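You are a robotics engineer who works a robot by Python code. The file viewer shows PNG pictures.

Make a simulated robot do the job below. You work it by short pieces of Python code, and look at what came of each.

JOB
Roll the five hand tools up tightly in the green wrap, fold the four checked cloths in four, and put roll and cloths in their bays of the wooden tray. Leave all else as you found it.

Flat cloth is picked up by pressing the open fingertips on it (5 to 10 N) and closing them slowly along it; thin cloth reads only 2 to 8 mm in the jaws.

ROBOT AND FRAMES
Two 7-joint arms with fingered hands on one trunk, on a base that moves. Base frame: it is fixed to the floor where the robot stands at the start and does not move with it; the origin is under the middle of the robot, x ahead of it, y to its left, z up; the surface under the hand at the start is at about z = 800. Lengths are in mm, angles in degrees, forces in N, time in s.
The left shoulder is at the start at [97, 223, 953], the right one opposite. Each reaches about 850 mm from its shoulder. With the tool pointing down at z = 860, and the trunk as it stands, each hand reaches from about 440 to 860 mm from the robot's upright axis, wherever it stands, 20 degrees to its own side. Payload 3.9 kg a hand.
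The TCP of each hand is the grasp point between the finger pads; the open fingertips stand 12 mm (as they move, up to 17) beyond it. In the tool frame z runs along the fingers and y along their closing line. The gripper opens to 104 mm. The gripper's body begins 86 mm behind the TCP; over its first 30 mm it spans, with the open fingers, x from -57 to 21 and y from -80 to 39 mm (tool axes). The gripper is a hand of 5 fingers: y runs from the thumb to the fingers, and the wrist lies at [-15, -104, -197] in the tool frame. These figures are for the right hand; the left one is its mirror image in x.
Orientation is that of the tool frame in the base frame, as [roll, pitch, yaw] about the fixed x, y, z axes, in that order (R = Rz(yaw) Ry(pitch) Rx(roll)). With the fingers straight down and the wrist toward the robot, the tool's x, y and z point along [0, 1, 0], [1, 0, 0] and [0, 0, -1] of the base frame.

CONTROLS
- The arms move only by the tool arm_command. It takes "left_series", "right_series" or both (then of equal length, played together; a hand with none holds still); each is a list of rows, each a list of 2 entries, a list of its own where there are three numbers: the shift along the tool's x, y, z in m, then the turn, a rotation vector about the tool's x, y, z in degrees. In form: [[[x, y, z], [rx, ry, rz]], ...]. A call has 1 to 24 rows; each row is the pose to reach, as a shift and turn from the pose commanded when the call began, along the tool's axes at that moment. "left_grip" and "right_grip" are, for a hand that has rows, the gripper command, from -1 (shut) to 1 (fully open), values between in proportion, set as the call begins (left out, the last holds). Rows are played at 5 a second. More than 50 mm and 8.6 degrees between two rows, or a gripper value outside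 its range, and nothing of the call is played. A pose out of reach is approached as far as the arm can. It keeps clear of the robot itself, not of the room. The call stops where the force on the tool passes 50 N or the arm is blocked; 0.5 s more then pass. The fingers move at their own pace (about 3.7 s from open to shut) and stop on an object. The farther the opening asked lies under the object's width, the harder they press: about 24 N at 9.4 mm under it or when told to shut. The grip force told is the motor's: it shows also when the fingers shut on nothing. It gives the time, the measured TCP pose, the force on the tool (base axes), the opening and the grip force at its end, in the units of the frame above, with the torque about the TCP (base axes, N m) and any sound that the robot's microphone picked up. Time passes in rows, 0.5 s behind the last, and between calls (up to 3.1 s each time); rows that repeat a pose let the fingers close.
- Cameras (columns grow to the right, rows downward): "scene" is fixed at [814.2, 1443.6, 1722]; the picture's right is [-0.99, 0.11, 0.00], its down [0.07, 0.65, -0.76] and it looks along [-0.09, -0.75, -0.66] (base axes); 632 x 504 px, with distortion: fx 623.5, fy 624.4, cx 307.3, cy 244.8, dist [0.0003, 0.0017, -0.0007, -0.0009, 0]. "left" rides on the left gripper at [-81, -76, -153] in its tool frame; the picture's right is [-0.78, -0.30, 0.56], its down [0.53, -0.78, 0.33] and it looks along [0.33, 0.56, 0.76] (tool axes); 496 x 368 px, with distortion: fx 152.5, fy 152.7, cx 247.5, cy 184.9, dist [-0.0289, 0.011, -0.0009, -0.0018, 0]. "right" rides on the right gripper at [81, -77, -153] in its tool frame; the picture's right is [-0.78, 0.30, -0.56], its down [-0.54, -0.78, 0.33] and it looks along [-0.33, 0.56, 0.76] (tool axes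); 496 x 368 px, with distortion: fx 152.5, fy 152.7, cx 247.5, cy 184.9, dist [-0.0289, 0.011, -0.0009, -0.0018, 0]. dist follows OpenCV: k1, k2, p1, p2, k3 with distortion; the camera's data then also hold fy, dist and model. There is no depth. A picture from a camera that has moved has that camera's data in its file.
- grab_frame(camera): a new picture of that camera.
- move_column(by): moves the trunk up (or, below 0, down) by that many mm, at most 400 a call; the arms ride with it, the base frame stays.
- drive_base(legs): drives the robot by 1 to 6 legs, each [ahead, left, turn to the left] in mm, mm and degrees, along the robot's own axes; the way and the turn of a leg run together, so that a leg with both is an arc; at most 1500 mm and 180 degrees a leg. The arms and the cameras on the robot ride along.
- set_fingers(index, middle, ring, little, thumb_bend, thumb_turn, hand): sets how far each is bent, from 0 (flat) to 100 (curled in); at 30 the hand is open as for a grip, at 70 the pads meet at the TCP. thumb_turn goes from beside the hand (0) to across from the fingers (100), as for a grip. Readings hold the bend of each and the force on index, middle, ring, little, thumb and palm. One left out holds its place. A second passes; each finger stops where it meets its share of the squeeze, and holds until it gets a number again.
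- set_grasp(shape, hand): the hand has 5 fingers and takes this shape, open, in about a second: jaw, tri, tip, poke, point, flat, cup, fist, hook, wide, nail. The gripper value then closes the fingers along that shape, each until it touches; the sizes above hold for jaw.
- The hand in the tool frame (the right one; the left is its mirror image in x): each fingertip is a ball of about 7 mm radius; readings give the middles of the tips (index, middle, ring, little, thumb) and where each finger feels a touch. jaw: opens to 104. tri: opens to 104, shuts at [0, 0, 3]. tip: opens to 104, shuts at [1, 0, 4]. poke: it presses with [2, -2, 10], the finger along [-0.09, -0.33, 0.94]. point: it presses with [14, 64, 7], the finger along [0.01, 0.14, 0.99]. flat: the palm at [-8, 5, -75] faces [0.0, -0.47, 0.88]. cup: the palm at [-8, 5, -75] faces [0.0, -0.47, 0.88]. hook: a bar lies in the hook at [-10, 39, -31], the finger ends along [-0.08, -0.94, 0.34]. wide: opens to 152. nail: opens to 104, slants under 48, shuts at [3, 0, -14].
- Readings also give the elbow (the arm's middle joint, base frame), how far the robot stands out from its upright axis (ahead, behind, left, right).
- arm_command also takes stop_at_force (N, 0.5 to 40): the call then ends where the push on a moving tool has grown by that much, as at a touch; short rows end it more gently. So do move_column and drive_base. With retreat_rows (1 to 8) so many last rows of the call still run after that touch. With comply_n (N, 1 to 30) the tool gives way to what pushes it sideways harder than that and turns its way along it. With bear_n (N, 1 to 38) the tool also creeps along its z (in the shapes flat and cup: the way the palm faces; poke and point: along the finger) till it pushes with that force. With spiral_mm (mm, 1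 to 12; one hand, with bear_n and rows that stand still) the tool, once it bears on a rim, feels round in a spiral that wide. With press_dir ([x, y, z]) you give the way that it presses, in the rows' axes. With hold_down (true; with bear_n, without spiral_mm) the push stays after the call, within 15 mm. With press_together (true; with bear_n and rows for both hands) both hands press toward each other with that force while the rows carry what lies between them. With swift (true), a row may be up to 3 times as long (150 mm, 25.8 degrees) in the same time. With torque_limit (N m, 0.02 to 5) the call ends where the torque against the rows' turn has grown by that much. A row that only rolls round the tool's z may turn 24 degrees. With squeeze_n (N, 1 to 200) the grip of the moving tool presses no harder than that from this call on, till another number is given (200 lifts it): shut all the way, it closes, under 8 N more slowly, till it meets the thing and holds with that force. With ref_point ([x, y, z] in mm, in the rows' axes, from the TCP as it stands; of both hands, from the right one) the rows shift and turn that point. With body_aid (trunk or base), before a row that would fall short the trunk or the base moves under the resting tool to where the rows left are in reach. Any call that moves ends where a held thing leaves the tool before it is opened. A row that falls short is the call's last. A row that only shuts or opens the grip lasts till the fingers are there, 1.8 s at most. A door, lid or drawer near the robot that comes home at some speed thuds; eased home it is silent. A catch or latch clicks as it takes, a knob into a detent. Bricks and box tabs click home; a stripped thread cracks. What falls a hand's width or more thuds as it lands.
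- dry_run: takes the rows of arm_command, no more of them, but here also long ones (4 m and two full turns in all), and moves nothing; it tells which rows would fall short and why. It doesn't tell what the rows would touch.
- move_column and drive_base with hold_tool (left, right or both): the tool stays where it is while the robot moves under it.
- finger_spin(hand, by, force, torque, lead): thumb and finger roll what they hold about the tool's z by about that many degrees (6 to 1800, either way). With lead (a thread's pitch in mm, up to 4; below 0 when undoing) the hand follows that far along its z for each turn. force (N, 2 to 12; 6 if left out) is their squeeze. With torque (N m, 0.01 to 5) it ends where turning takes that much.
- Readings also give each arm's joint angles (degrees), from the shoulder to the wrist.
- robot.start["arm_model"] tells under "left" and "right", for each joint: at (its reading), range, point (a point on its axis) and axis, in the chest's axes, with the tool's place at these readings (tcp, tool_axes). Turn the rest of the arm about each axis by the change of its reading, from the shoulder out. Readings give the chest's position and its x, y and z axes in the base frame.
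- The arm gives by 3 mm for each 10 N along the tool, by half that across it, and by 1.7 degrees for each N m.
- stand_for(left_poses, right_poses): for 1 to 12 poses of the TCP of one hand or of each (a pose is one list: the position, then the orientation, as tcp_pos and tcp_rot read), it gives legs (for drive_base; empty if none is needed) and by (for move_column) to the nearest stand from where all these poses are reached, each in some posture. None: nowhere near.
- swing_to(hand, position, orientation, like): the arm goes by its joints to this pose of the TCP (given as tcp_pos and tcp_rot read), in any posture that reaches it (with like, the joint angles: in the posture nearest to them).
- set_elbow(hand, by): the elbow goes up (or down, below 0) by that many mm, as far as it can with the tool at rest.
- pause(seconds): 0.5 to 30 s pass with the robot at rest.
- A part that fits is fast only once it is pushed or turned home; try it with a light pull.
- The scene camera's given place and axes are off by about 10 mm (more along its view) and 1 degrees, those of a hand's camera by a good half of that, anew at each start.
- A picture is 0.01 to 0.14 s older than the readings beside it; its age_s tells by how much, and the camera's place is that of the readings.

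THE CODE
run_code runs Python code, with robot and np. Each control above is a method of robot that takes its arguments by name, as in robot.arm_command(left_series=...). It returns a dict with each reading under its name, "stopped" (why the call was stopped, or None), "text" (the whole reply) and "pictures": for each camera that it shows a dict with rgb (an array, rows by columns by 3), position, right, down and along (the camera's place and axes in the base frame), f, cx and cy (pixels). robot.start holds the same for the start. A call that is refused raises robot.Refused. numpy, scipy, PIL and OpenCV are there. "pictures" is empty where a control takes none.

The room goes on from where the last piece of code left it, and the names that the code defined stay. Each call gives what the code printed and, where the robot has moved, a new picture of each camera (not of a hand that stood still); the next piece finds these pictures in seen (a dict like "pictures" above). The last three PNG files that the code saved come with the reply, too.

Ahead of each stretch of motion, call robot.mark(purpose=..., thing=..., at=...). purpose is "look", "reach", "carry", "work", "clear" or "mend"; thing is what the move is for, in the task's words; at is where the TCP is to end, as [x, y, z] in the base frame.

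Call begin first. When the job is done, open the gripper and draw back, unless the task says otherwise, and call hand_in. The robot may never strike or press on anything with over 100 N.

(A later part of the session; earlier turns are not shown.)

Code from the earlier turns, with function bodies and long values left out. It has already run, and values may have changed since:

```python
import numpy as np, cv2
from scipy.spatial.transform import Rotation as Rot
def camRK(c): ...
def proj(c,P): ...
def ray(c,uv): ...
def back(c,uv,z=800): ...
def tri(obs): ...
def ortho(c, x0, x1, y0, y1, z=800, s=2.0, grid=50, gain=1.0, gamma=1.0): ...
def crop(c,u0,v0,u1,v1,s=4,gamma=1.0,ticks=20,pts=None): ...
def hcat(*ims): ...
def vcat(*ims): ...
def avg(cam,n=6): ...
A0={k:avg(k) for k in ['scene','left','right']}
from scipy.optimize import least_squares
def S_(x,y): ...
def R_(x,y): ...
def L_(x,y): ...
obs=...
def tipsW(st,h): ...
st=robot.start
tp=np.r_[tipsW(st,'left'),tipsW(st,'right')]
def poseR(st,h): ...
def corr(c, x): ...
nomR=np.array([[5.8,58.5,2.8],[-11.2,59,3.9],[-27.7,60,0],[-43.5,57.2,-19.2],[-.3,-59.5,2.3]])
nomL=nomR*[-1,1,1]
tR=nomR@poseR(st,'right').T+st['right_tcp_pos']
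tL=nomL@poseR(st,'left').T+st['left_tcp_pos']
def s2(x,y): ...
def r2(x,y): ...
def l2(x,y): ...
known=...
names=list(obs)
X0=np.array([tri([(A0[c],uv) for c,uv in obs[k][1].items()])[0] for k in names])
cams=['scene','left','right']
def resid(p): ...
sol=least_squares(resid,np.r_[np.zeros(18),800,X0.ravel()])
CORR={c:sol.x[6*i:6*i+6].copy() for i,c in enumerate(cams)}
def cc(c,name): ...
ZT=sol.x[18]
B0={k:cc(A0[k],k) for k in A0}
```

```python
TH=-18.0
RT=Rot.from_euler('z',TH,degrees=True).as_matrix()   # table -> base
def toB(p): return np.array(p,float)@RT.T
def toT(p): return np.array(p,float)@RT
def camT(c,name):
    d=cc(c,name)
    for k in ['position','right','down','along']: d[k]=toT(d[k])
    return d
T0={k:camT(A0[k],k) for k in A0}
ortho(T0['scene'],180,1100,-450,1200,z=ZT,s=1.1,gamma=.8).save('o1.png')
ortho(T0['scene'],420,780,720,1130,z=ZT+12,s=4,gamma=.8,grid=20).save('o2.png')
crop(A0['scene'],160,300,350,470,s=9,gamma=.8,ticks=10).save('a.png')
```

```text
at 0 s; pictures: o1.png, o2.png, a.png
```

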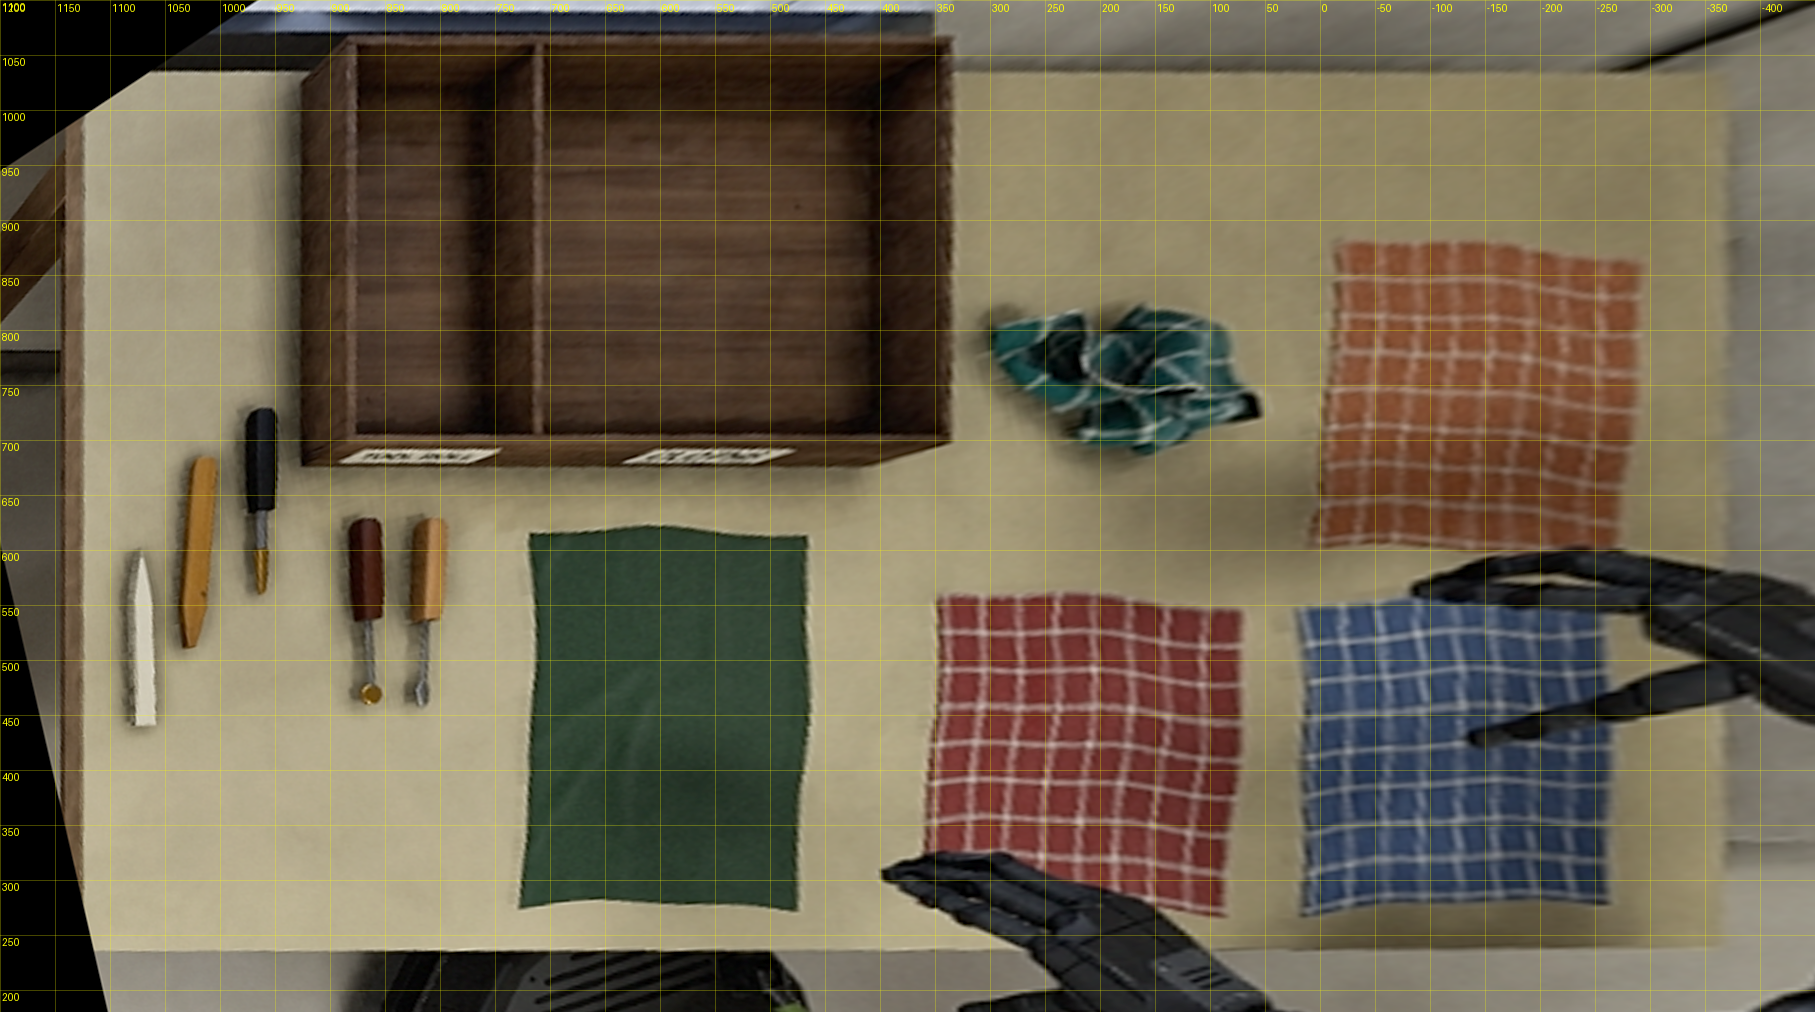

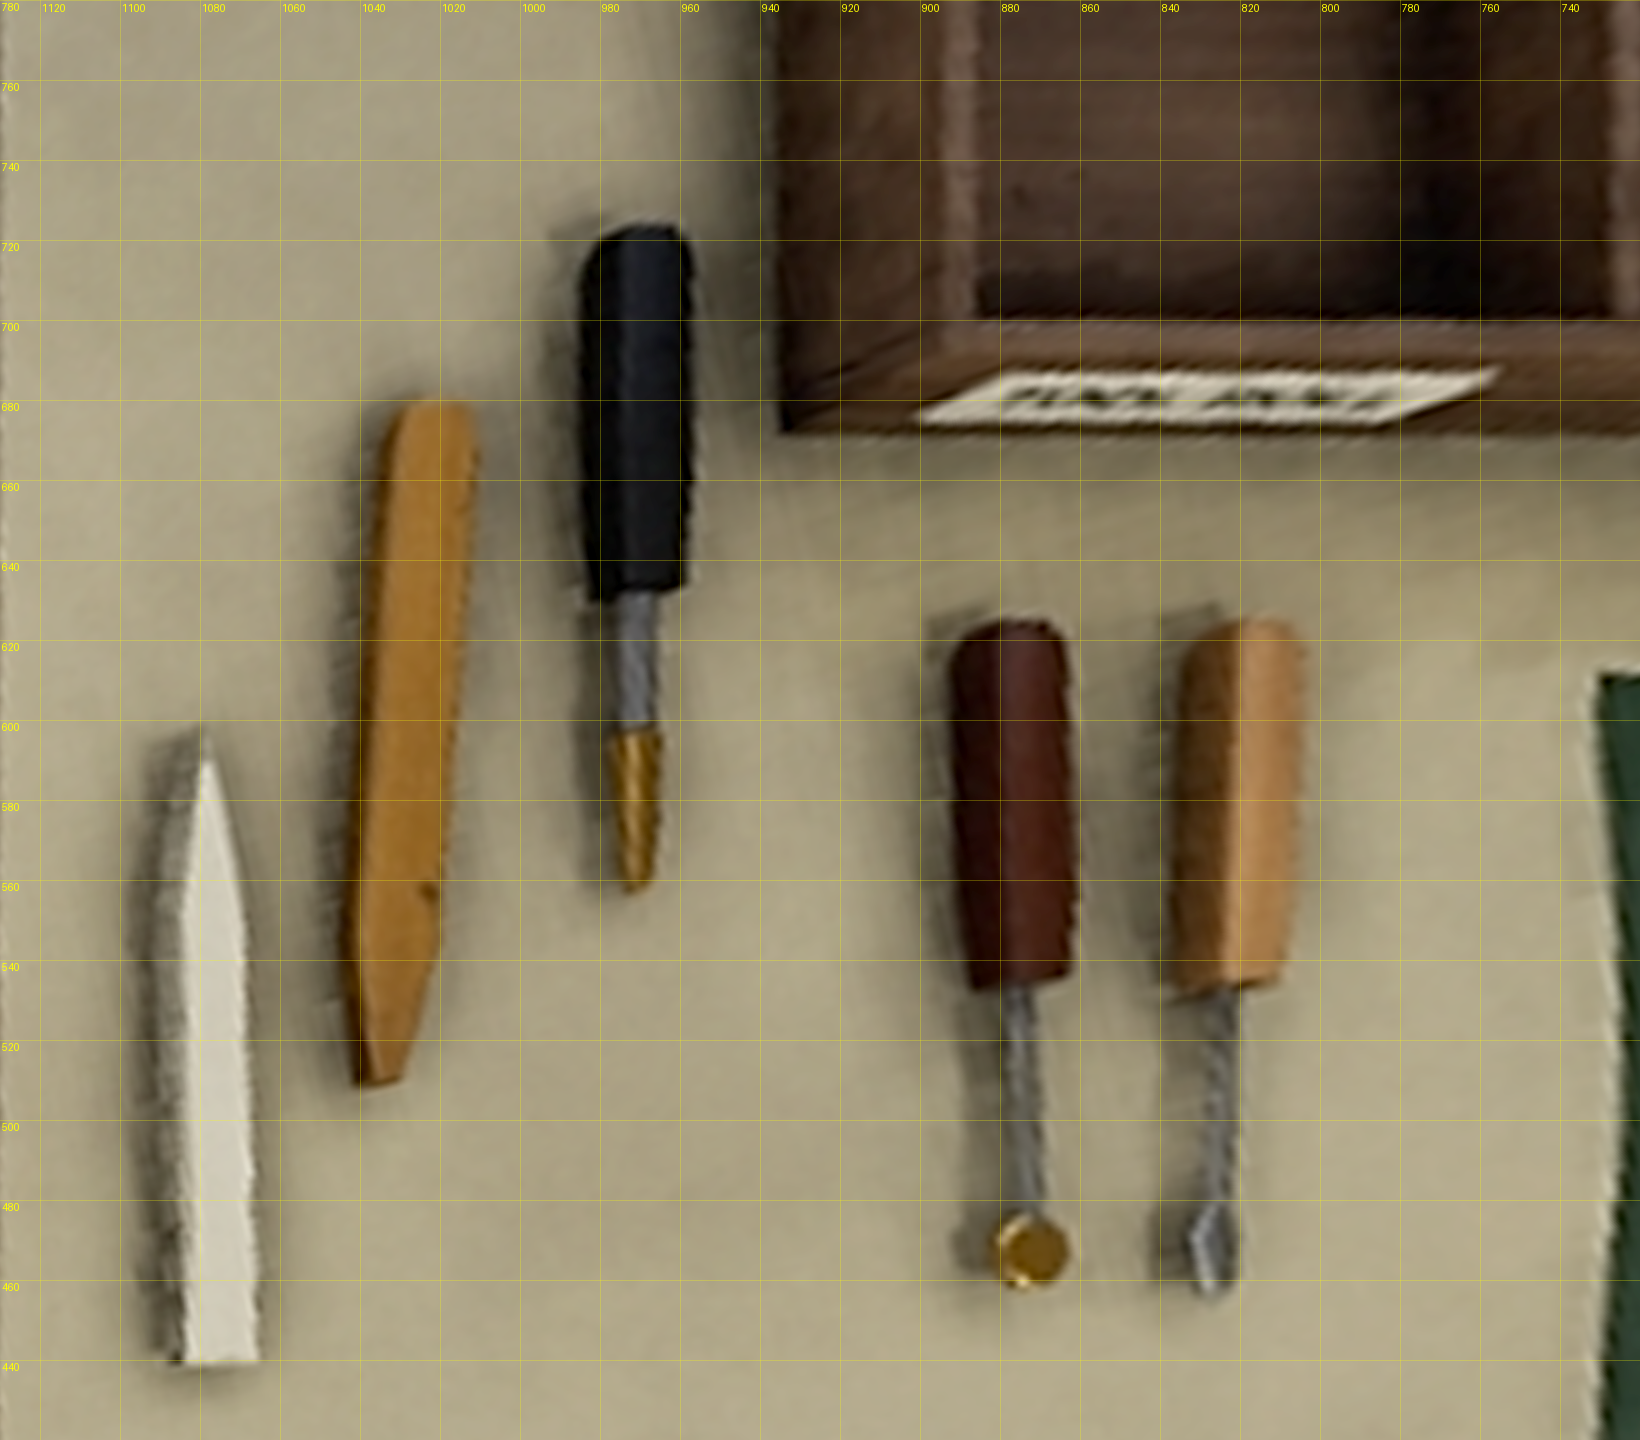

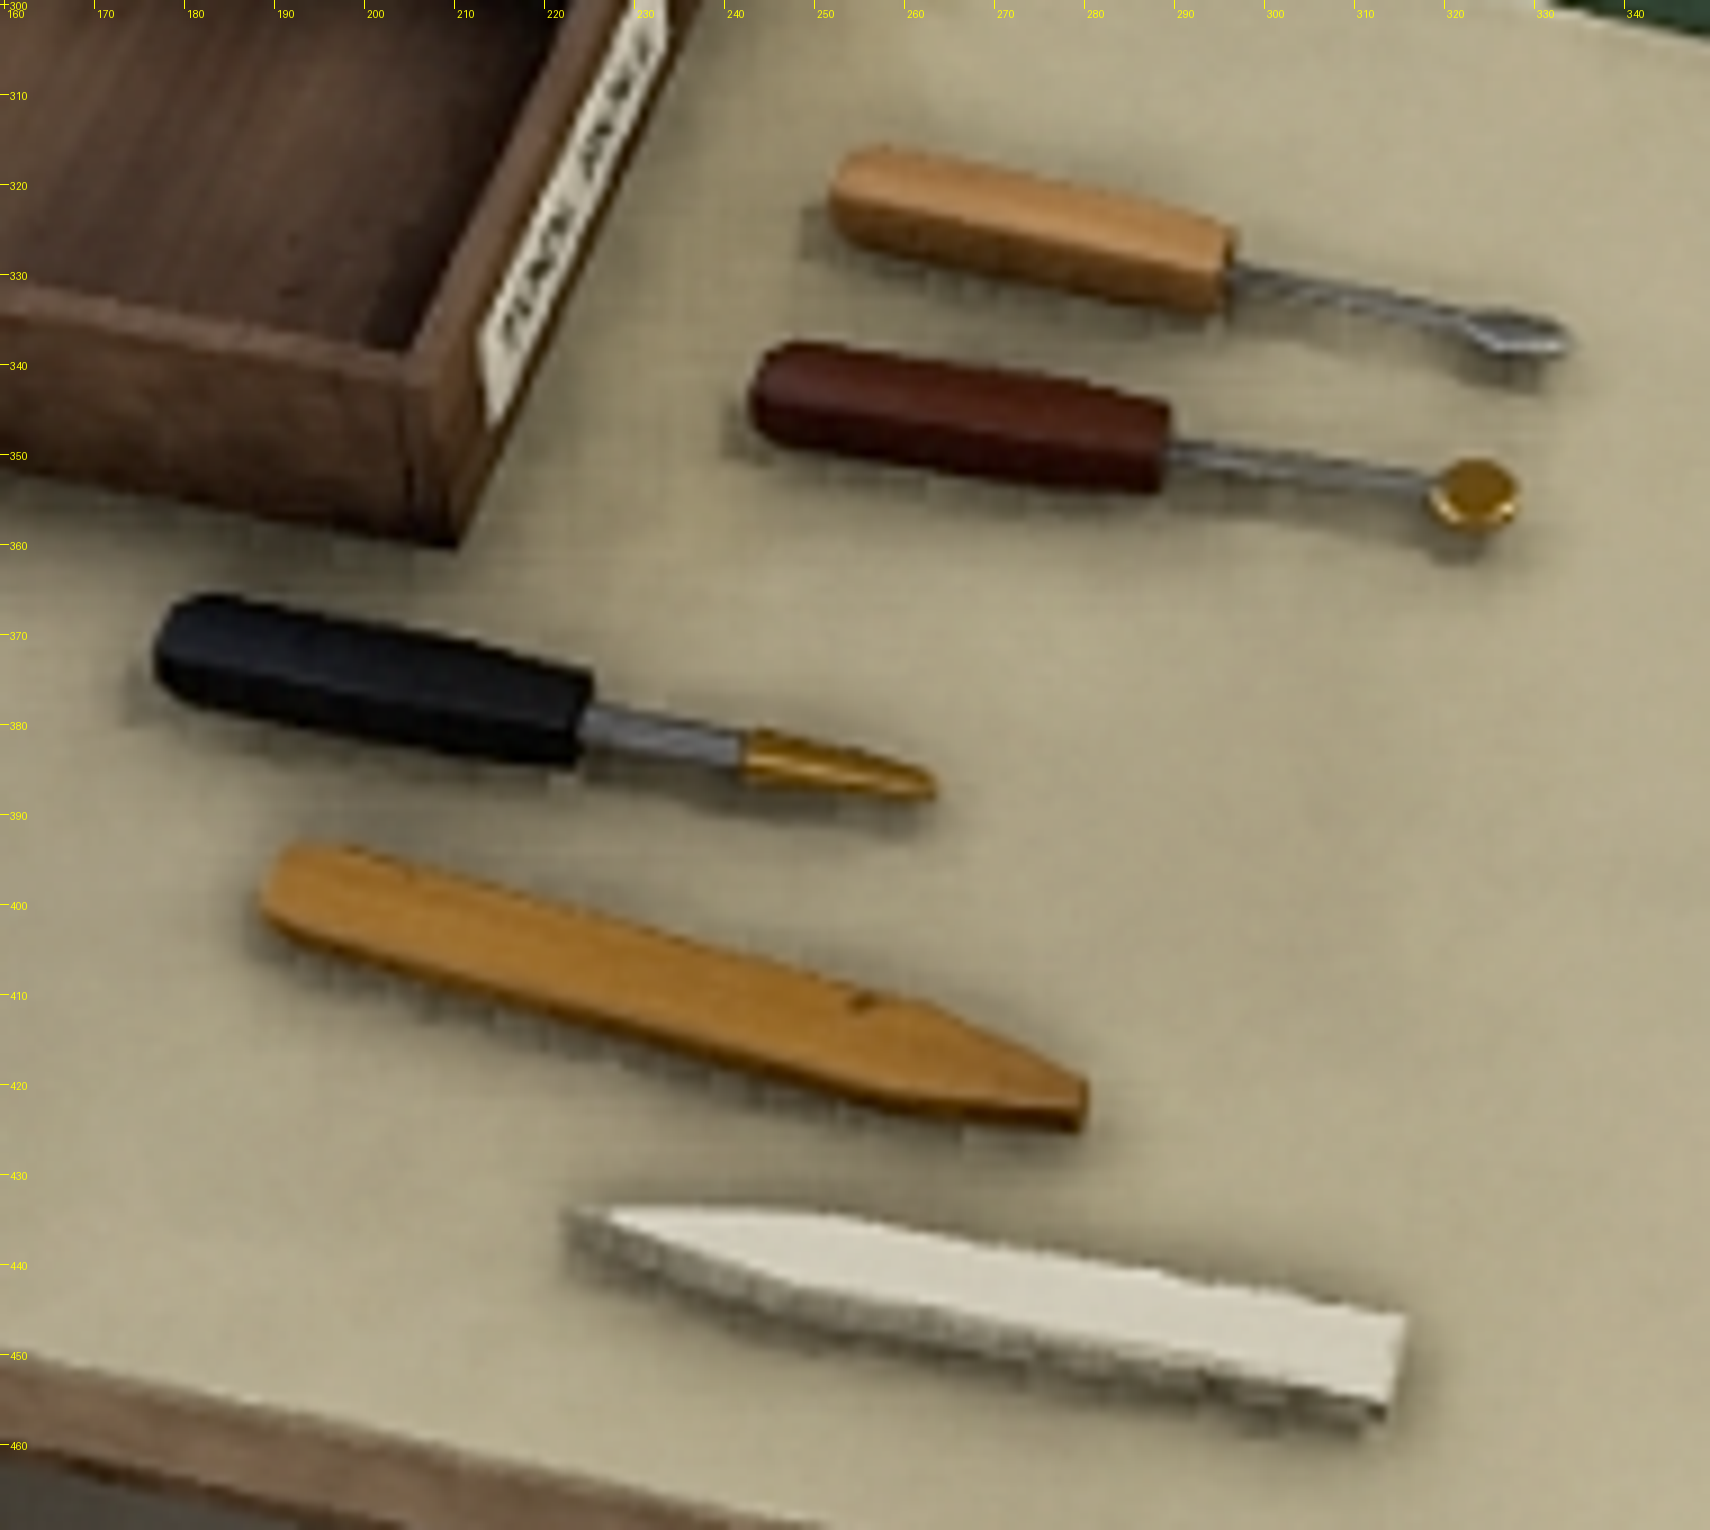

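```python
AM=robot.start['arm_model']
def rv(a,t):
    K=np.array([[0,-a[2],a[1]],[a[2],0,-a[0]],[-a[1],a[0],0]]); return np.eye(3)+np.sin(t)*K+(1-np.cos(t))*K@K
ARM={}
for h in AM:
    m=AM[h]; ax=np.array(m['axis']); ax/=np.linalg.norm(ax,axis=1)[:,None]
    U,_,Vt=np.linalg.svd(np.array(m['tool_axes']).T)
    ARM[h]=dict(at=np.array(m['at']),rng=np.array(m['range']),pt=np.array(m['point']),ax=ax,tcp=np.array(m['tcp']),R=U@Vt)
def fk(h,q):
    m=ARM[h]; R=np.eye(3); t=np.zeros(3); pts=[];axs=[]
    for i in range(7):
        pts.append(R@m['pt'][i]+t); axs.append(R@m['ax'][i])
        Ri=rv(m['ax'][i],np.radians(q[i]-m['at'][i])); t=t+R@(m['pt'][i]-Ri@m['pt'][i]); R=R@Ri
    return R@m['tcp']+t,R@m['R'],np.array(pts),np.array(axs)
def ik(h,p,R,q0,iters=60):
    m=ARM[h]; q=np.array(q0,float); lo,hi=m['rng'].T; mid=(lo+hi)/2; half=(hi-lo)/2
    for it in range(iters):
        pp,RR,pts,axs=fk(h,q)
        e=np.r_[p-pp,200*Rot.from_matrix(R@RR.T).as_rotvec()]
        J=np.r_[np.cross(axs,pp-pts).T,200*axs.T]
        Jp=J.T@np.linalg.inv(J@J.T+100*np.eye(6))
        g=-((q-mid)/half)**7*(.25 if it<iters-12 else 0)
        dq=Jp@e+(np.eye(7)-Jp@J)@g
        dq*=min(1,.3/(np.abs(dq).max()+1e-9))
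        q=np.clip(q+np.degrees(dq),lo,hi)
    pp,RR,pts,axs=fk(h,q)
    err=np.linalg.norm(np.r_[p-pp,200*Rot.from_matrix(R@RR.T).as_rotvec()])
    return q,err,np.minimum(q-lo,hi-q).min(),pts[3]
R0=np.array([[0,1,0],[1,0,0],[0,0,-1.]]).T
def ori(yaw=0,pitch=0,roll=0):
    # yaw about the vertical; pitch>0 = wrist goes toward the finger side (forward roll); roll about the closing line
    return Rot.from_euler('z',yaw,degrees=True).as_matrix()@Rot.from_euler('y',pitch,degrees=True).as_matrix()@Rot.from_euler('x',roll,degrees=True).as_matrix()@R0
CH0=np.array(st['chest position']); CHR=np.array(st['chest axes']).T
def test(h,seq,stand,dz,q0=None,chp=None,chR=None):
    cp=(CH0 if chp is None else chp)+[stand[0],stand[1],dz]; cR=CHR if chR is None else chR
    q=ARM[h]['at'] if q0 is None else q0; out=[]
    for p,R in seq:
        q,err,mg,el=ik(h,cR.T@(np.array(p)-cp),cR.T@R,q); out.append((round(err),round(mg),int((cR@el+cp)[2]),q.round()))
    return out
for dz in [0,150,280]:
  for stand in [(-60,720)]:
    print('dz',dz,stand)
    for h,seq in [('left',[([400,640,830],ori(0)),([675,971,812],ori(-90)),([520,1078,812],ori(-90)),([400,640,830],ori(0,-35)),([440,640,830],ori(0,10)),([440,640,830],ori(0,50)),([590,640,830],ori(0,50)),([290,700,812],ori(0))]),
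                  ('right',[([400,560,830],ori(0)),([575,820,812],ori(90)),([575,877,812],ori(90)),([400,560,830],ori(0,-35)),([440,560,830],ori(0,10)),([440,560,830],ori(0,50)),([590,560,830],ori(0,50)),([290,490,812],ori(0))])]:
        for (p,R),o in zip(seq,test(h,seq,stand,dz)): print('  ',h,p,o)
```

```text
dz 0 (-60, 720)
   left [400, 640, 830] (198, 0, 1051, array([-52., 147.,  86., 119.,  73., -93., 112.]))
   left [675, 971, 812] (180, 0, 984, array([-66., 147.,  93.,  11., 124., -98., -92.]))
   left [520, 1078, 812] (0, 15, 1018, array([-51., 126.,  64.,  64., 142., -84., -86.]))
   left [400, 640, 830] (272, 0, 1020, array([ -57.,  147.,   74.,  137.,   41., -115.,  141.]))
   left [440, 640, 830] (196, 0, 1043, array([-53., 147.,  86., 105.,  81., -87.,  97.]))
   left [440, 640, 830] (229, 0, 1016, array([-59., 147.,  85.,  76., 116., -94.,  70.]))
   left [590, 640, 830] (361, 0, 1000, array([-62., 147.,  82.,  45., 113., -99.,  51.]))
   left [290, 700, 812] (146, 0, 1076, array([-46., 147.,  87., 140.,  79., -95., 132.]))
   right [400, 560, 830] (0, 8, 1022, array([ 127.,   53.,  -94.,  136., -110.,   86.,  -96.]))
   right [575, 820, 812] (212, 0, 950, array([ 106.,   -8.,  -60.,   33.,  -88.,   81., -172.]))
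   right [575, 877, 812] (243, 0, 979, array([ 111.,  -21.,  -59.,   10.,  -86.,   77., -172.]))
   right [400, 560, 830] (100, 0, 1028, array([ 131.,   51., -120.,  144., -164.,   97.,  -69.]))
   right [440, 560, 830] (0, 24, 1027, array([ 127.,   49.,  -95.,  120., -100.,   83., -107.]))
   right [440, 560, 830] (0, 18, 1041, array([ 127.,   33., -105.,   84.,  -64.,   97., -131.]))
   right [590, 560, 830] (13, 7, 1002, array([ 117.,    5.,  -97.,   19.,  -77.,  108., -165.]))
   right [290, 490, 812] (99, 0, 970, array([ 121.,   82.,  -82.,  144., -106.,   87., -103.]))
dz 150 (-60, 720)
   left [400, 640, 830] (241, 0, 1128, array([-66., 147.,  76., 121.,  50., -95., 120.]))
   left [675, 971, 812] (263, 0, 1129, array([ -66.,  147.,   80.,    2.,  140.,  -99., -113.]))
   left [520, 1078, 812] (270, 0, 1128, array([ -66.,  147.,   76.,    2.,  127., -115., -172.]))
   left [400, 640, 830] (737, 0, 1130, array([ -66.,  147.,   82.,    2.,  132., -115., -172.]))
   left [440, 640, 830] (775, 0, 1127, array([ -66.,  147.,   72.,    2.,  123., -115., -172.]))
   left [440, 640, 830] (817, 0, 1123, array([ -66.,  147.,   61.,    2.,  113., -115., -172.]))
   left [590, 640, 830] (800, 0, 1124, array([ -66.,  147.,   65.,    2.,  119., -115., -172.]))
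   left [290, 700, 812] (767, 0, 1126, array([ -66.,  147.,   71.,    2.,  127., -115., -172.]))
   right [400, 560, 830] (0, 8, 1077, array([ 102.,   52., -102.,  136., -142.,   80.,  -88.]))
   right [575, 820, 812] (262, 0, 1037, array([  95.,  -11.,  -66.,   22.,  -86.,   69., -172.]))
   right [575, 877, 812] (270, 0, 1049, array([  96.,  -20.,  -63.,   12.,  -87.,   65., -172.]))
   right [400, 560, 830] (52, 0, 1177, array([ 124.,   12., -147.,  144., -164.,  107.,  -22.]))
   right [440, 560, 830] (0, 22, 1098, array([ 108.,   48., -102.,  122., -124.,   73., -100.]))
   right [440, 560, 830] (0, 28, 1094, array([ 107.,   34., -100.,   85.,  -80.,   87., -131.]))
   right [590, 560, 830] (11, 7, 1072, array([ 103.,    5.,  -93.,   20.,  -85.,   95., -165.]))
   right [290, 490, 812] (99, 0, 1061, array([  77.,   79.,  -92.,  144., -159.,   78.,  -94.]))
dz 280 (-60, 720)
   left [400, 640, 830] (317, 0, 1253, array([-66., 147.,  60., 118.,  35., -88., 132.]))
   left [675, 971, 812] (368, 0, 1247, array([-66., 147.,  41.,   2.,  13., 101.,  64.]))
   left [520, 1078, 812] (419, 0, 1250, array([-66., 147.,  51.,   2.,  24., 115.,  76.]))
   left [400, 640, 830] (960, 0, 1264, array([-66., 147.,  93.,   2.,  67., 115., 172.]))
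   left [440, 640, 830] (883, 0, 1260, array([-66., 147.,  81.,   2.,  55., 115., 172.]))
   left [440, 640, 830] (822, 0, 1256, array([-66., 147.,  72.,   2.,  46., 115., 172.]))
   left [590, 640, 830] (683, 0, 1251, array([-66., 147.,  55.,   2.,  29., 115., 172.]))
   left [290, 700, 812] (957, 0, 1263, array([-66., 147.,  91.,   2.,  66., 115., 172.]))
   right [400, 560, 830] (0, 1, 1131, array([  83.,   48., -106.,  124., -163.,   72.,  -84.]))
   right [575, 820, 812] (80, 0, 1123, array([  90.,  -18., -147.,    8., -164.,  -57.,  -87.]))
   right [575, 877, 812] (71, 0, 1149, array([  95.,  -19., -147.,   19., -164.,  -47.,  -84.]))
   right [400, 560, 830] (100, 0, 1196, array([ 104.,    4., -147.,  124., -164.,  107.,  -13.]))
   right [440, 560, 830] (0, 22, 1151, array([  90.,   45., -104.,  112., -142.,   65.,  -96.]))
   right [440, 560, 830] (0, 36, 1142, array([  90.,   30.,  -98.,   74.,  -91.,   79., -135.]))
   right [590, 560, 830] (28, 0, 1135, array([  91.,   -1.,  -94.,    5.,  -86.,   83., -172.]))
   right [290, 490, 812] (425, 0, 1026, array([  63.,  -23.,  -90.,    2.,  -84.,   86., -172.]))
at 0 s; pictures: none, as the robot has not moved
```

```python
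def pk1(a,p,q):
    p=p-a*(a@p); q=q-a*(a@q); return np.arctan2(a@np.cross(p,q),p@q)
def three(a1,a2,a3,R):
    # R = R1 R2 R3
    q=R@a3; p=a3; d=a1@a2
    al=(d*(a2@p)-a1@q)/(d*d-1); be=(d*(a1@q)-a2@p)/(d*d-1); cr=np.cross(a1,a2)
    g2=(1-al*al-be*be-2*al*be*d)/(cr@cr)
    if g2<0: return []
    out=[]
    for g in (np.sqrt(g2),-np.sqrt(g2)):
        z=al*a1+be*a2+g*cr; t2=pk1(a2,p,z); t1=pk1(a1,z,q)
        R3=(rv(a1,t1)@rv(a2,t2)).T@R; v=np.cross(a3,a2); t3=pk1(a3,v,R3@v); out.append(np.array([t1,t2,t3]))
    return out
def wrap180(a): return (a+180)%360-180
for h,m in ARM.items():
    m['S']=m['pt'][1]; m['W']=m['pt'][5]; m['wt']=m['R'].T@(m['W']-m['tcp'])
    m['q4']=np.linspace(10,144,135)
    m['w4']=np.array([rv(m['ax'][3],np.radians(q-m['at'][3]))@(m['W']-m['pt'][3])+m['pt'][3]-m['S'] for q in m['q4']]); m['d4']=np.linalg.norm(m['w4'],axis=1)
def allik(h,p,R,n=36):
    m=ARM[h]; w=p+R@m['wt']-m['S']; d=np.linalg.norm(w)
    if d>m['d4'].max() or d<m['d4'].min(): return []
    q4=np.interp(-d,-m['d4'],m['q4']); R4=rv(m['ax'][3],np.radians(q4-m['at'][3])); w0=R4@(m['W']-m['pt'][3])+m['pt'][3]-m['S']
    a=w0/np.linalg.norm(w0); b=w/d; c=np.cross(a,b); Ra=rv(c/np.linalg.norm(c),np.arccos(np.clip(a@b,-1,1)))
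    lo,hi=m['rng'].T; out=[]
    for sw in np.arange(n)*2*np.pi/n:
        Rs=rv(b,sw)@Ra; el=Rs@(m['pt'][3]-m['S'])+m['S']
        for t in three(*m['ax'][:3],Rs):
            qa=wrap180(np.degrees(t)+m['at'][:3])
            if (qa<lo[:3]).any() or (qa>hi[:3]).any(): continue
            for u in three(*m['ax'][4:],(Rs@R4).T@R@m['R'].T):
                q=np.r_[qa,q4,wrap180(np.degrees(u)+m['at'][4:])]; mg=np.minimum(q-lo,hi-q).min()
                if mg>0: out.append((q,mg,el))
    return out
def best(h,p,R,stand,dz,sign=None,cp=None,cR=None,zmin=900):
    cp=(CH0+[stand[0],stand[1],dz]) if cp is None else cp; cR=CHR if cR is None else cR
    s=allik(h,cR.T@(np.array(p,float)-cp),cR.T@R); sy=1 if h=='left' else -1
    s=[(q,mg,cR@el+cp) for q,mg,el in s if el[1]*sy>170 and (sign is None or q[5]*sign>0)]
    s=[x for x in s if x[2][2]>zmin or x[2][0]<150]
    if not s: return None
    return max(s,key=lambda x:x[1])
SG={'left':-1,'right':1}
def rep(h,seq,stand,dz):
    o=[]
    for p,R in seq:
        b=best(h,p,R,stand,dz,SG[h]); o.append('--' if b is None else '%2d'%b[1])
    return ' '.join(o)
Lseq=[([675,971,812],ori(-90)),([600,1030,812],ori(-90)),([520,1078,812],ori(-90)),([575,820,812],ori(-90)),([400,640,830],ori(0)),([400,640,830],ori(0,-35)),([440,640,830],ori(0,50)),([590,640,830],ori(0,50)),([290,700,812],ori(0))]
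Rseq=[([575,820,812],ori(90)),([575,877,812],ori(90)),([400,560,830],ori(0)),([400,560,830],ori(0,-35)),([440,560,830],ori(0,50)),([590,560,830],ori(0,50)),([290,490,812],ori(0))]
for dz in [0,150,280]:
  for stand in [(-60,720),(-130,720),(-130,600),(-200,600),(-60,850)]:
    print(dz,stand,'L',rep('left',Lseq,stand,dz),' R',rep('right',Rseq,stand,dz))
print(robot.stand_for(left_poses=[list(toB(p))+list(Rot.from_matrix(RT@R).as_euler('xyz',degrees=True)) for p,R in Lseq[:5]]))
```

```text
0 (-60, 720) L -- 23 27 39 26 -- 19 --  8  R 23 --  7 -- 23 -- --
0 (-130, 720) L -- -- 18 21 28 19 -- -- 17  R -- -- 21  1 20 -- --
0 (-130, 600) L -- -- -- -- 29 10 21 --  3  R -- -- 29 10 20 --  2
0 (-200, 600) L -- -- -- -- 39 23 -- -- 15  R -- -- 39 15 -- -- 15
0 (-60, 850) L -- 31 37 34 -- -- -- -- --  R 43 35  9 -- 19 -- --
150 (-60, 720) L -- 30 35 46 24 19 20 -- 10  R 22 --  7  1 32 -- --
150 (-130, 720) L -- -- 23 13 28 23 -- -- 19  R -- -- 21  5 26 --  0
150 (-130, 600) L -- -- -- -- 29 20 29 --  5  R -- -- 29 20 29 --  4
150 (-200, 600) L -- -- -- -- 41 32 -- -- 17  R -- -- 34 16 -- -- 17
150 (-60, 850) L -- 41 44 34 -- -- -- -- --  R 42 34  9  3 25 -- --
280 (-60, 720) L -- -- 40 42 26 28 -- -- 24  R -- --  2 23 36 -- --
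280 (-130, 720) L -- -- -- -- 28 28 -- -- 26  R -- -- 10 25 21 -- --
280 (-130, 600) L -- -- -- -- 40 39 23 -- 19  R -- -- 18 34 23 --  3
280 (-200, 600) L -- -- -- -- 44 44 -- -- 30  R -- -- 23 29 -- --  7
280 (-60, 850) L -- 24 49 25 -- -- -- -- --  R 34 25  6 24 21 -- 14
{'stopped': None, 'text': 'legs: [[300.0, 675.0, 0.0], [0.0, 0.0, -30.0]]\nby: 0.0', 'legs': [[300.0, 675.0, 0.0], [0.0, 0.0, -30.0]], 'by': 0.0, 'pictures': {}}
at 0 s; pictures: scene
```

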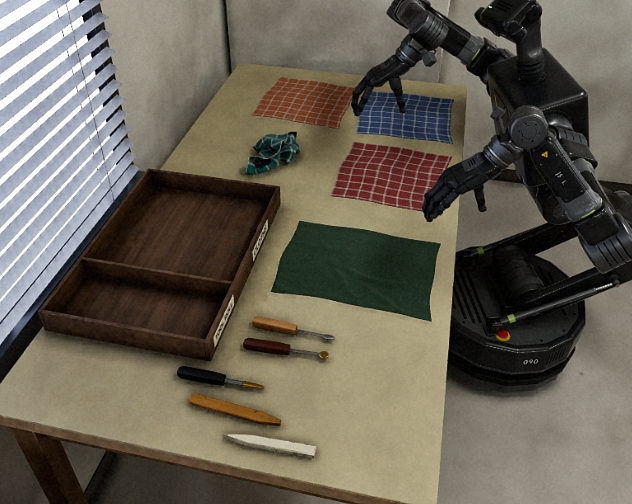

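```python
def chest_at(u,v,hd,dz):
    Rz=Rot.from_euler('z',hd,degrees=True).as_matrix()
    return Rz@CH0+[u,v,dz],Rz@CHR
def rep2(h,seq,u,v,hd,dz):
    cp,cR=chest_at(u,v,hd,dz); o=[]
    for p,R in seq:
        b=best(h,p,R,None,None,SG[h],cp,cR); o.append(-1 if b is None else int(b[1]))
    return o
Lseq=[([668,971,812],ori(-90)),([520,1078,812],ori(-90)),([575,877,812],ori(-90)),([394,597,812],ori(0)),([394,635,825],ori(0)),([400,635,900],ori(0))]
Rseq=[([575,820,812],ori(90)),([412,560,830],ori(0)),([412,560,900],ori(0))]
res=[]
for dz in [100,180,260]:
  for u in [-60,-30,0,30]:
    for v in [740,790,840]:
      for hd in [0,-12,-24]:
        a=rep2('left',Lseq,u,v,hd,dz)
        if min(a)<0: continue
        b=rep2('right',Rseq,u,v,hd,dz); res.append((min(a+b),dz,u,v,hd,a,b))
for r in sorted(res,reverse=True)[:25]: print(r)
```

```text
(11, 100, -30, 790, -12, [38, 41, 52, 18, 22, 24], [17, 11, 11])
(5, 180, 0, 790, -12, [45, 48, 51, 8, 19, 19], [20, 9, 5])
(4, 100, 0, 790, -12, [41, 41, 47, 4, 19, 22], [22, 5, 5])
(0, 180, 30, 740, -12, [44, 43, 44, 17, 18, 16], [17, 4, 0])
(0, 100, 30, 740, -12, [40, 38, 40, 18, 15, 16], [18, 0, 0])
(-1, 260, 30, 840, -24, [56, 40, 43, 15, 18, 19], [-1, 7, 14])
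(-1, 260, 30, 790, -12, [50, 50, 51, 7, 13, 11], [22, -1, 4])
(-1, 260, 30, 790, -24, [51, 41, 43, 20, 20, 21], [-1, 5, 13])
(-1, 260, 30, 740, -12, [46, 47, 52, 17, 19, 19], [-1, 1, 5])
(-1, 260, 30, 740, -24, [46, 39, 44, 18, 17, 11], [-1, 7, 14])
(-1, 260, 0, 840, -24, [53, 46, 49, 18, 22, 22], [-1, 10, 20])
(-1, 260, 0, 790, -12, [46, 50, 59, 16, 20, 19], [-1, 2, 9])
(-1, 260, 0, 790, -24, [48, 48, 49, 22, 22, 22], [-1, 8, 19])
(-1, 260, 0, 740, 0, [12, 44, 57, 12, 19, 18], [30, -1, 1])
(-1, 260, 0, 740, -12, [44, 45, 59, 19, 23, 23], [-1, 4, 10])
(-1, 260, 0, 740, -24, [43, 41, 51, 20, 19, 13], [-1, 10, 20])
(-1, 260, -30, 840, -24, [49, 52, 57, 21, 25, 23], [-1, 14, 24])
(-1, 260, -30, 790, -12, [33, 48, 59, 19, 23, 21], [-1, 6, 15])
(-1, 260, -30, 790, -24, [45, 46, 57, 24, 24, 23], [-1, 12, 23])
(-1, 260, -30, 740, -12, [25, 44, 57, 22, 25, 26], [-1, 7, 16])
(-1, 260, -30, 740, -24, [42, 45, 58, 23, 22, 16], [-1, 13, 23])
(-1, 260, -60, 840, -24, [39, 50, 60, 24, 27, 26], [-1, 17, 27])
(-1, 260, -60, 790, -24, [34, 45, 58, 26, 26, 24], [-1, 16, 26])
(-1, 260, -60, 740, -24, [23, 44, 56, 26, 25, 19], [-1, 17, 26])
(-1, 180, 30, 840, -24, [50, 33, 35, 8, 17, 20], [-1, 13, 10])
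at 0 s; pictures: none, as the robot has not moved
```

```python
crop(A0['left'],0,0,496,368,s=3,gamma=.6,ticks=0).save('a.png')
ortho(T0['scene'],-900,600,-1200,1500,z=0,s=.5,grid=200).save('o1.png')
from scipy.spatial.transform import Slerp
STATE=dict(robot.start); LOG=[]
def upd(r):
    STATE.update({k:v for k,v in r.items() if k!='pictures'}); LOG.append({k:v for k,v in r.items() if k!='pictures'}); return r
def cur(h): return toT(STATE[h+'_tcp_pos']), RT.T@poseR(STATE,h)
def ypr(R): return Rot.from_matrix(R@R0.T).as_euler('ZYX',degrees=True)
def tipsT(h):
    p,R=cur(h); return np.array(STATE[h+'_fingertips'])@R.T+p
def baseT():
    x,y,hd=STATE['robot x, y, heading']; p=toT([x,y,0]); return np.array([p[0],p[1],hd-TH])
def show(hs=('left','right'),r=None):
    if r is not None and r.get('stopped'): print('STOPPED:',r['stopped'])
    for h in hs:
        p,R=cur(h)
        print(h,'T',p,'ypr',ypr(R),'F',toT(STATE[h+'_wrist_force']),'gap',STATE[h+'_finger_gap'],'gf',STATE[h+'_grip_force'],'ff',STATE[h+'_finger forces'],'q',np.round(STATE[h+'_joint angles']))
def gv(mm,full=104.): return float(np.clip(2*mm/full-1,-1,1))
def mark(purpose,thing,at): robot.mark(purpose=purpose,thing=thing,at=[float(round(x,1)) for x in toB(at)])
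def dense(p0,Ra,wps,blend=40):
    P=[np.array(p0,float)]+[np.array(w[0],float) for w in wps]; Rs=[Ra]
    for w in wps: Rs.append(Rs[-1] if len(w)<2 or w[1] is None else w[1])
    n=len(P); sl=Slerp(np.arange(n),Rot.from_matrix(np.array(Rs)))
    def lin(t): i=min(int(t),n-2); return P[i]+(P[i+1]-P[i])*(t-i)
    ts=np.linspace(0,n-1,120*(n-1)+1); X=np.array([lin(t) for t in ts])
    for i in range(1,n-1):
        la=np.linalg.norm(P[i]-P[i-1]); lb=np.linalg.norm(P[i+1]-P[i])
        if min(la,lb)<1e-6 or blend<=0: continue
        a=min(.5,blend/la); b=min(.5,blend/lb); m=(ts>=i-a)&(ts<=i+b)
        s=np.where(ts[m]<i,.5*(ts[m]-(i-a))/a,.5+.5*(ts[m]-i)/b)[:,None]
        X[m]=(1-s)**2*lin(i-a)+2*s*(1-s)*P[i]+s*s*lin(i+b)
    return X,sl(ts)
def cost(X,Q,v,w):
    dp=np.linalg.norm(np.diff(X,axis=0),axis=1); da=np.degrees((Q[1:]*Q[:-1].inv()).magnitude())
    return np.r_[0,np.cumsum(np.maximum(dp/v,da/w)+1e-9)]
def profile(N):
    sp=np.ones(N)
    if N>=3: sp[0]=.55; sp[-1]=.35
    if N>=5: sp[-2]=.7
    return np.cumsum(sp)/sp.sum(),sp.sum()
def plan(W,v=44,w=8.0,blend=40,start=None,nmin=1):
    D={}
    for h,wps in W.items():
        p,R=cur(h) if start is None or h not in start else start[h]
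        X,Q=dense(p,R,wps,blend); D[h]=(X,Q,cost(X,Q,v,w))
    tot=max(d[2][-1] for d in D.values()); N=nmin
    while profile(N)[1]<tot: N+=1
    f=profile(N)[0]; out={}
    for h,(X,Q,c) in D.items():
        t=np.clip(np.interp(f*c[-1],c,np.arange(len(c))),0,len(c)-1); sl=Slerp(np.arange(len(c)),Q)
        out[h]=[(np.array([np.interp(x,np.arange(len(c)),X[:,k]) for k in range(3)]),sl(x).as_matrix()) for x in t]
    return out
def rows_of(base,poses):
    p,R=base
    return [[[float(x) for x in R.T@(q-p)/1000],[float(x) for x in Rot.from_matrix(R.T@Q).as_rotvec(degrees=True)]] for q,Q in poses]
def play(PL,grip=None,base=None,dry=False,hold=0,quiet=False,**kw):
    base={h:(cur(h) if base is None or h not in base else base[h]) for h in PL}
    PL={h:list(x)+[x[-1]]*hold for h,x in PL.items()}; N=len(next(iter(PL.values())))
    if dry:
        idx=np.unique(np.linspace(0,N-1,min(N,24)).round().astype(int))
        r=robot.dry_run(**{h+'_series':rows_of(base[h],[PL[h][i] for i in idx]) for h in PL}); print('dry',N,r['text']); return r
    k=-(-N//24); cuts=np.linspace(0,N,k+1).round().astype(int)
    for a,b in zip(cuts[:-1],cuts[1:]):
        args={h+'_series':rows_of(base[h],PL[h][a:b]) for h in PL}
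        if grip and a==0: args.update({h+'_grip':g for h,g in grip.items()})
        r=upd(robot.arm_command(**args,**kw))
        if r['stopped']: break
        base={h:PL[h][b-1] for h in PL}
    if not quiet or r['stopped']: show(PL.keys(),r)
    return r
def go(W,grip=None,v=44,w=8.0,blend=40,nmin=1,**kw): return play(plan(W,v,w,blend,nmin=nmin),grip,**kw)
def leg_to(u,v,hd):
    b=baseT(); th=np.radians(hd-b[2]); d=Rot.from_euler('z',-b[2],degrees=True).apply([u-b[0],v-b[1],0])
    k=1 if abs(th)<1e-6 else (th/2)/np.sin(th/2)
    d=Rot.from_euler('z',-th/2).apply(d)*k
    return [float(d[0]),float(d[1]),float(np.degrees(th))]
def pic(name,n=1):
    return camT(avg(name,n),name)
print(baseT(),leg_to(-20,800,-8)); show()
```

```text
[-0.9  0.4 18.1] [51.783312281767365, 805.0725571494586, -26.1]
left T [258.4 546.4 955.6] ypr [17.9  0.   0.1] F [0. 0. 0.] gap 103.6 gf 0.1 ff [0.1, 0.0, 0.0, 0.0, 0.0, 0.1] q [  36.   84.   29.  115.   90. -102.   23.]
right T [466.4 191.6 974. ] ypr [17.9  0.1  0. ] F [0. 0. 0.] gap 103.6 gf 0.1 ff [0.0, 0.1, 0.0, 0.0, 0.1, 0.0] q [138.  13. -83.  98. -96.  96. -95.]
at 0 s; pictures: a.png, o1.png
```

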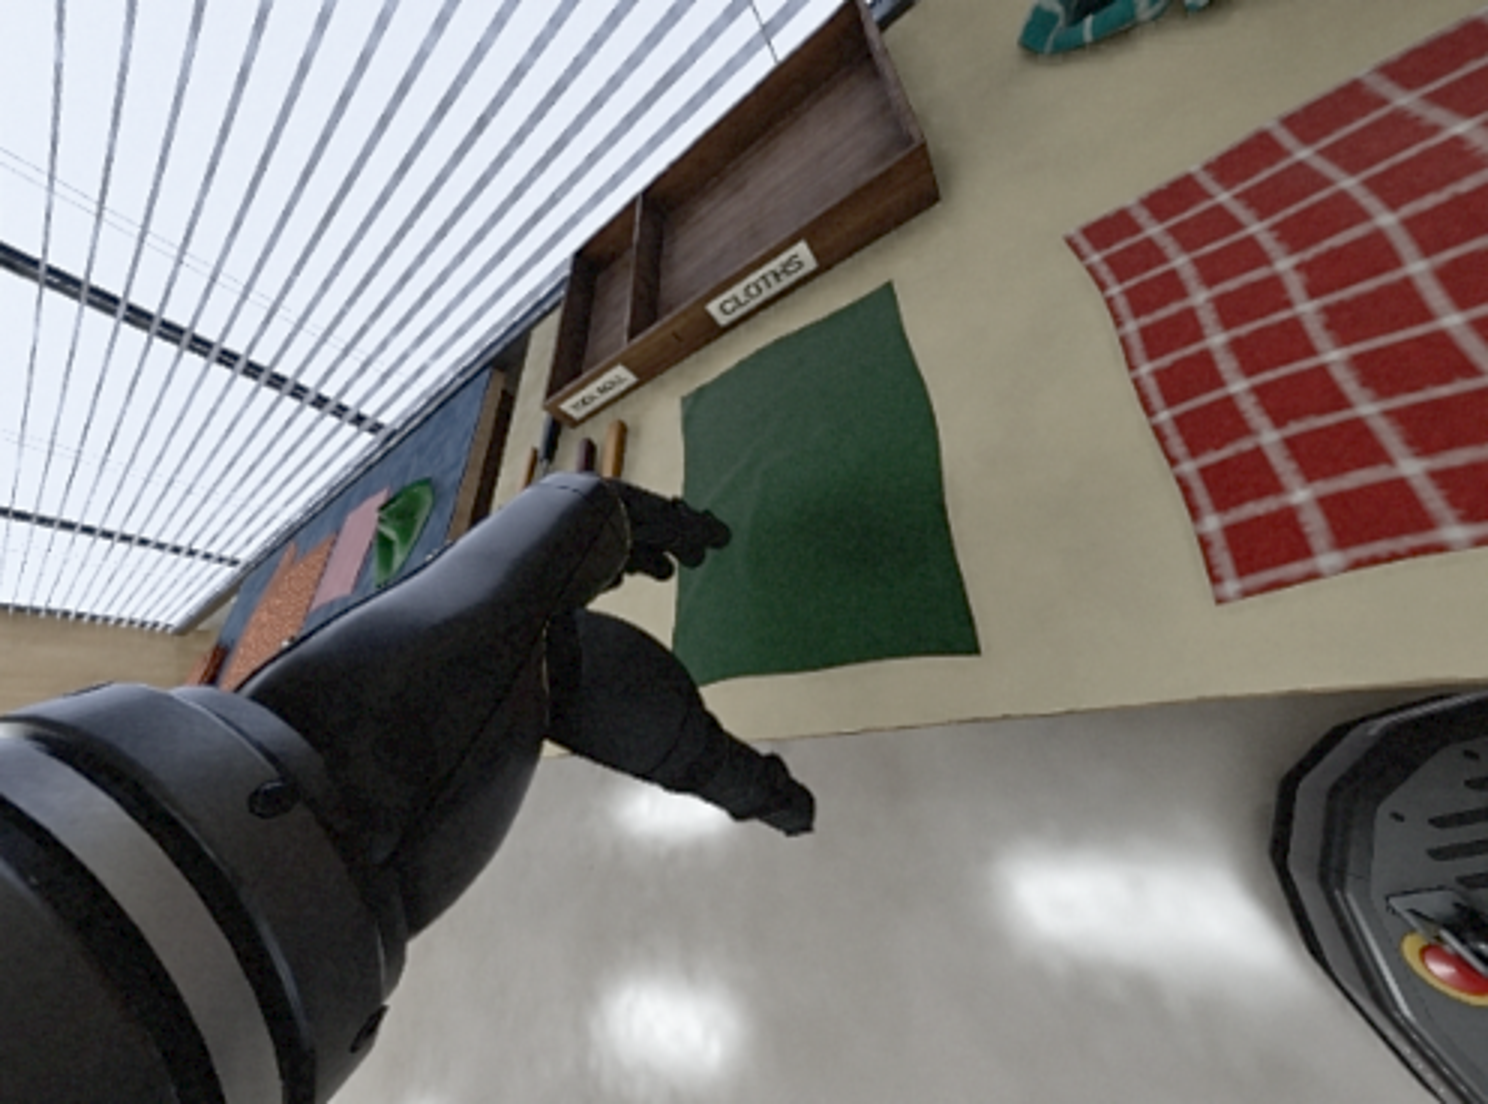

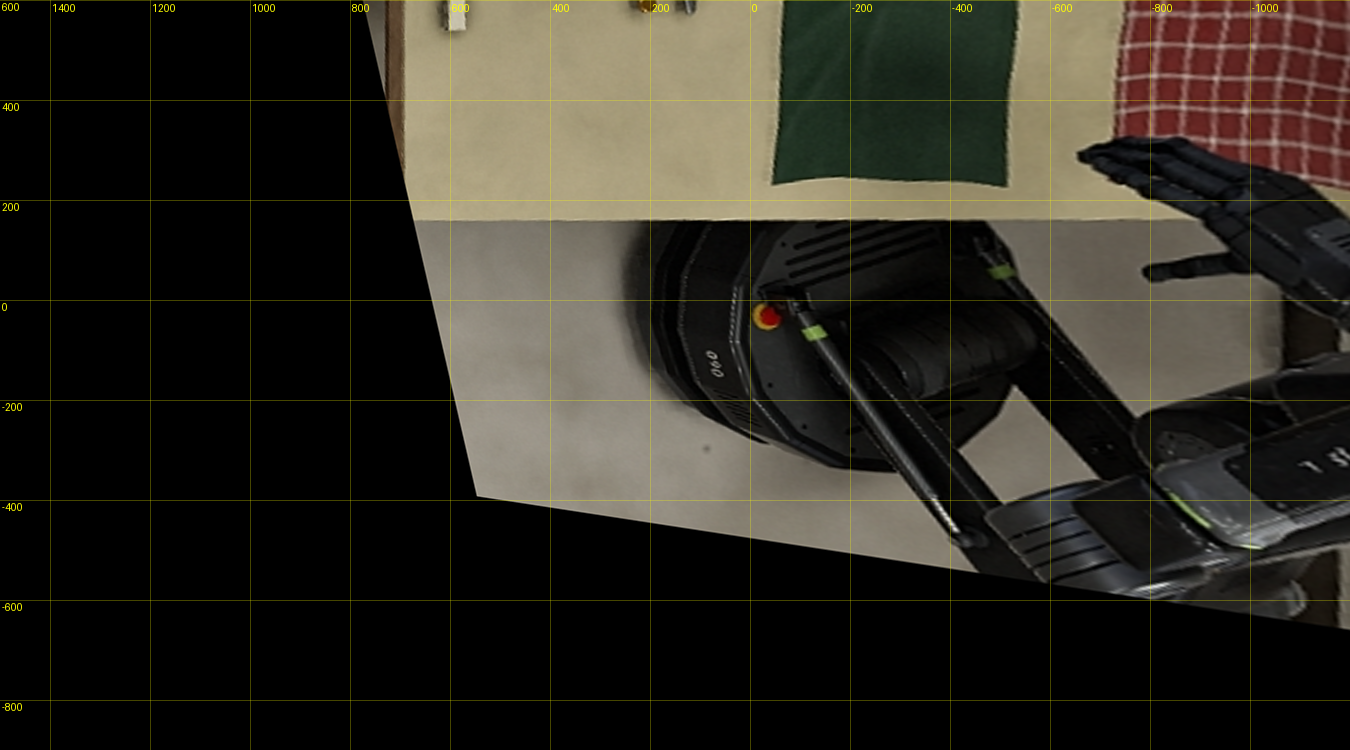

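```python
mark('reach','hand tools',cur('left')[0]+[0,0,140])
r=upd(robot.move_column(by=140)); print(r['text']); show()
```

```text
time_s: 2.3
left_tcp_pos: [415.2, 440.7, 1094.6]
left_tcp_rot: [179.9, 0.1, 89.7]
left_wrist_force: [0.2, 0.1, -0.2]
left_torque: [-0.01, 0.0, -0.01]
left_finger_gap: 103.6
left_grip_force: 0.2
left_shape: jaw
left_bend: [30.0, 30.0, 30.0, 30.0, 30.0, 97.0]
left_finger forces: [0.0, 0.1, 0.0, 0.1, 0.1, 0.0]
left_fingertips: [[-6.4, 58.0, 2.7], [10.9, 59.5, 4.0], [27.7, 60.8, -0.4], [44.0, 57.2, -18.8], [0.7, -58.8, 2.3]]
left_joint angles: [19.2, 102.7, 10.1, 108.8, 97.2, -73.5, 21.2]
left_elbow: [37.0, 542.0, 1192.0]
right_tcp_pos: [503.8, 38.4, 1113.1]
right_tcp_rot: [-179.7, 0.2, 90.0]
right_wrist_force: [0.0, -0.3, 0.0]
right_torque: [0.03, 0.01, 0.02]
right_finger_gap: 103.6
right_grip_force: 0.0
right_shape: jaw
right_bend: [30.0, 30.0, 30.0, 30.0, 30.0, 97.0]
right_finger forces: [0.0, 0.0, 0.1, 0.1, 0.1, 0.1]
right_fingertips: [[5.5, 57.9, 2.8], [-11.4, 58.6, 3.8], [-27.7, 59.1, 0.0], [-43.3, 57.3, -19.5], [-0.2, -59.8, 2.3]]
right_joint angles: [120.8, 11.4, -86.1, 88.5, -101.1, 91.5, -103.4]
right_elbow: [329.0, -268.0, 1256.0]
trunk travel left (down, up): [-233.0, 158.0]
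robot x, y, heading: [-0.6, 0.7, 0.1]
stands out: [580.0, 400.0, 610.0, 320.0]
chest position: [-1.9, 2.5, 1117.3]
chest axes: [[0.9957, -0.0002, -0.0926], [0.0, 1.0, -0.0023], [0.0926, 0.0022, 0.9957]]
left T [ 258.7  547.4 1094.6] ypr [17.7 -0.1 -0.1] F [ 0.2  0.2 -0.2] gap 103.6 gf 0.2 ff [0.0, 0.1, 0.0, 0.1, 0.1, 0.0] q [ 19. 103.  10. 109.  97. -74.  21.]
right T [ 467.3  192.2 1113.1] ypr [18.   0.3 -0.2] F [ 0.1 -0.3  0. ] gap 103.6 gf 0.0 ff [0.0, 0.0, 0.1, 0.1, 0.1, 0.1] q [ 121.   11.  -86.   88. -101.   92. -103.]
at 2 s; pictures: scene, right, left
```

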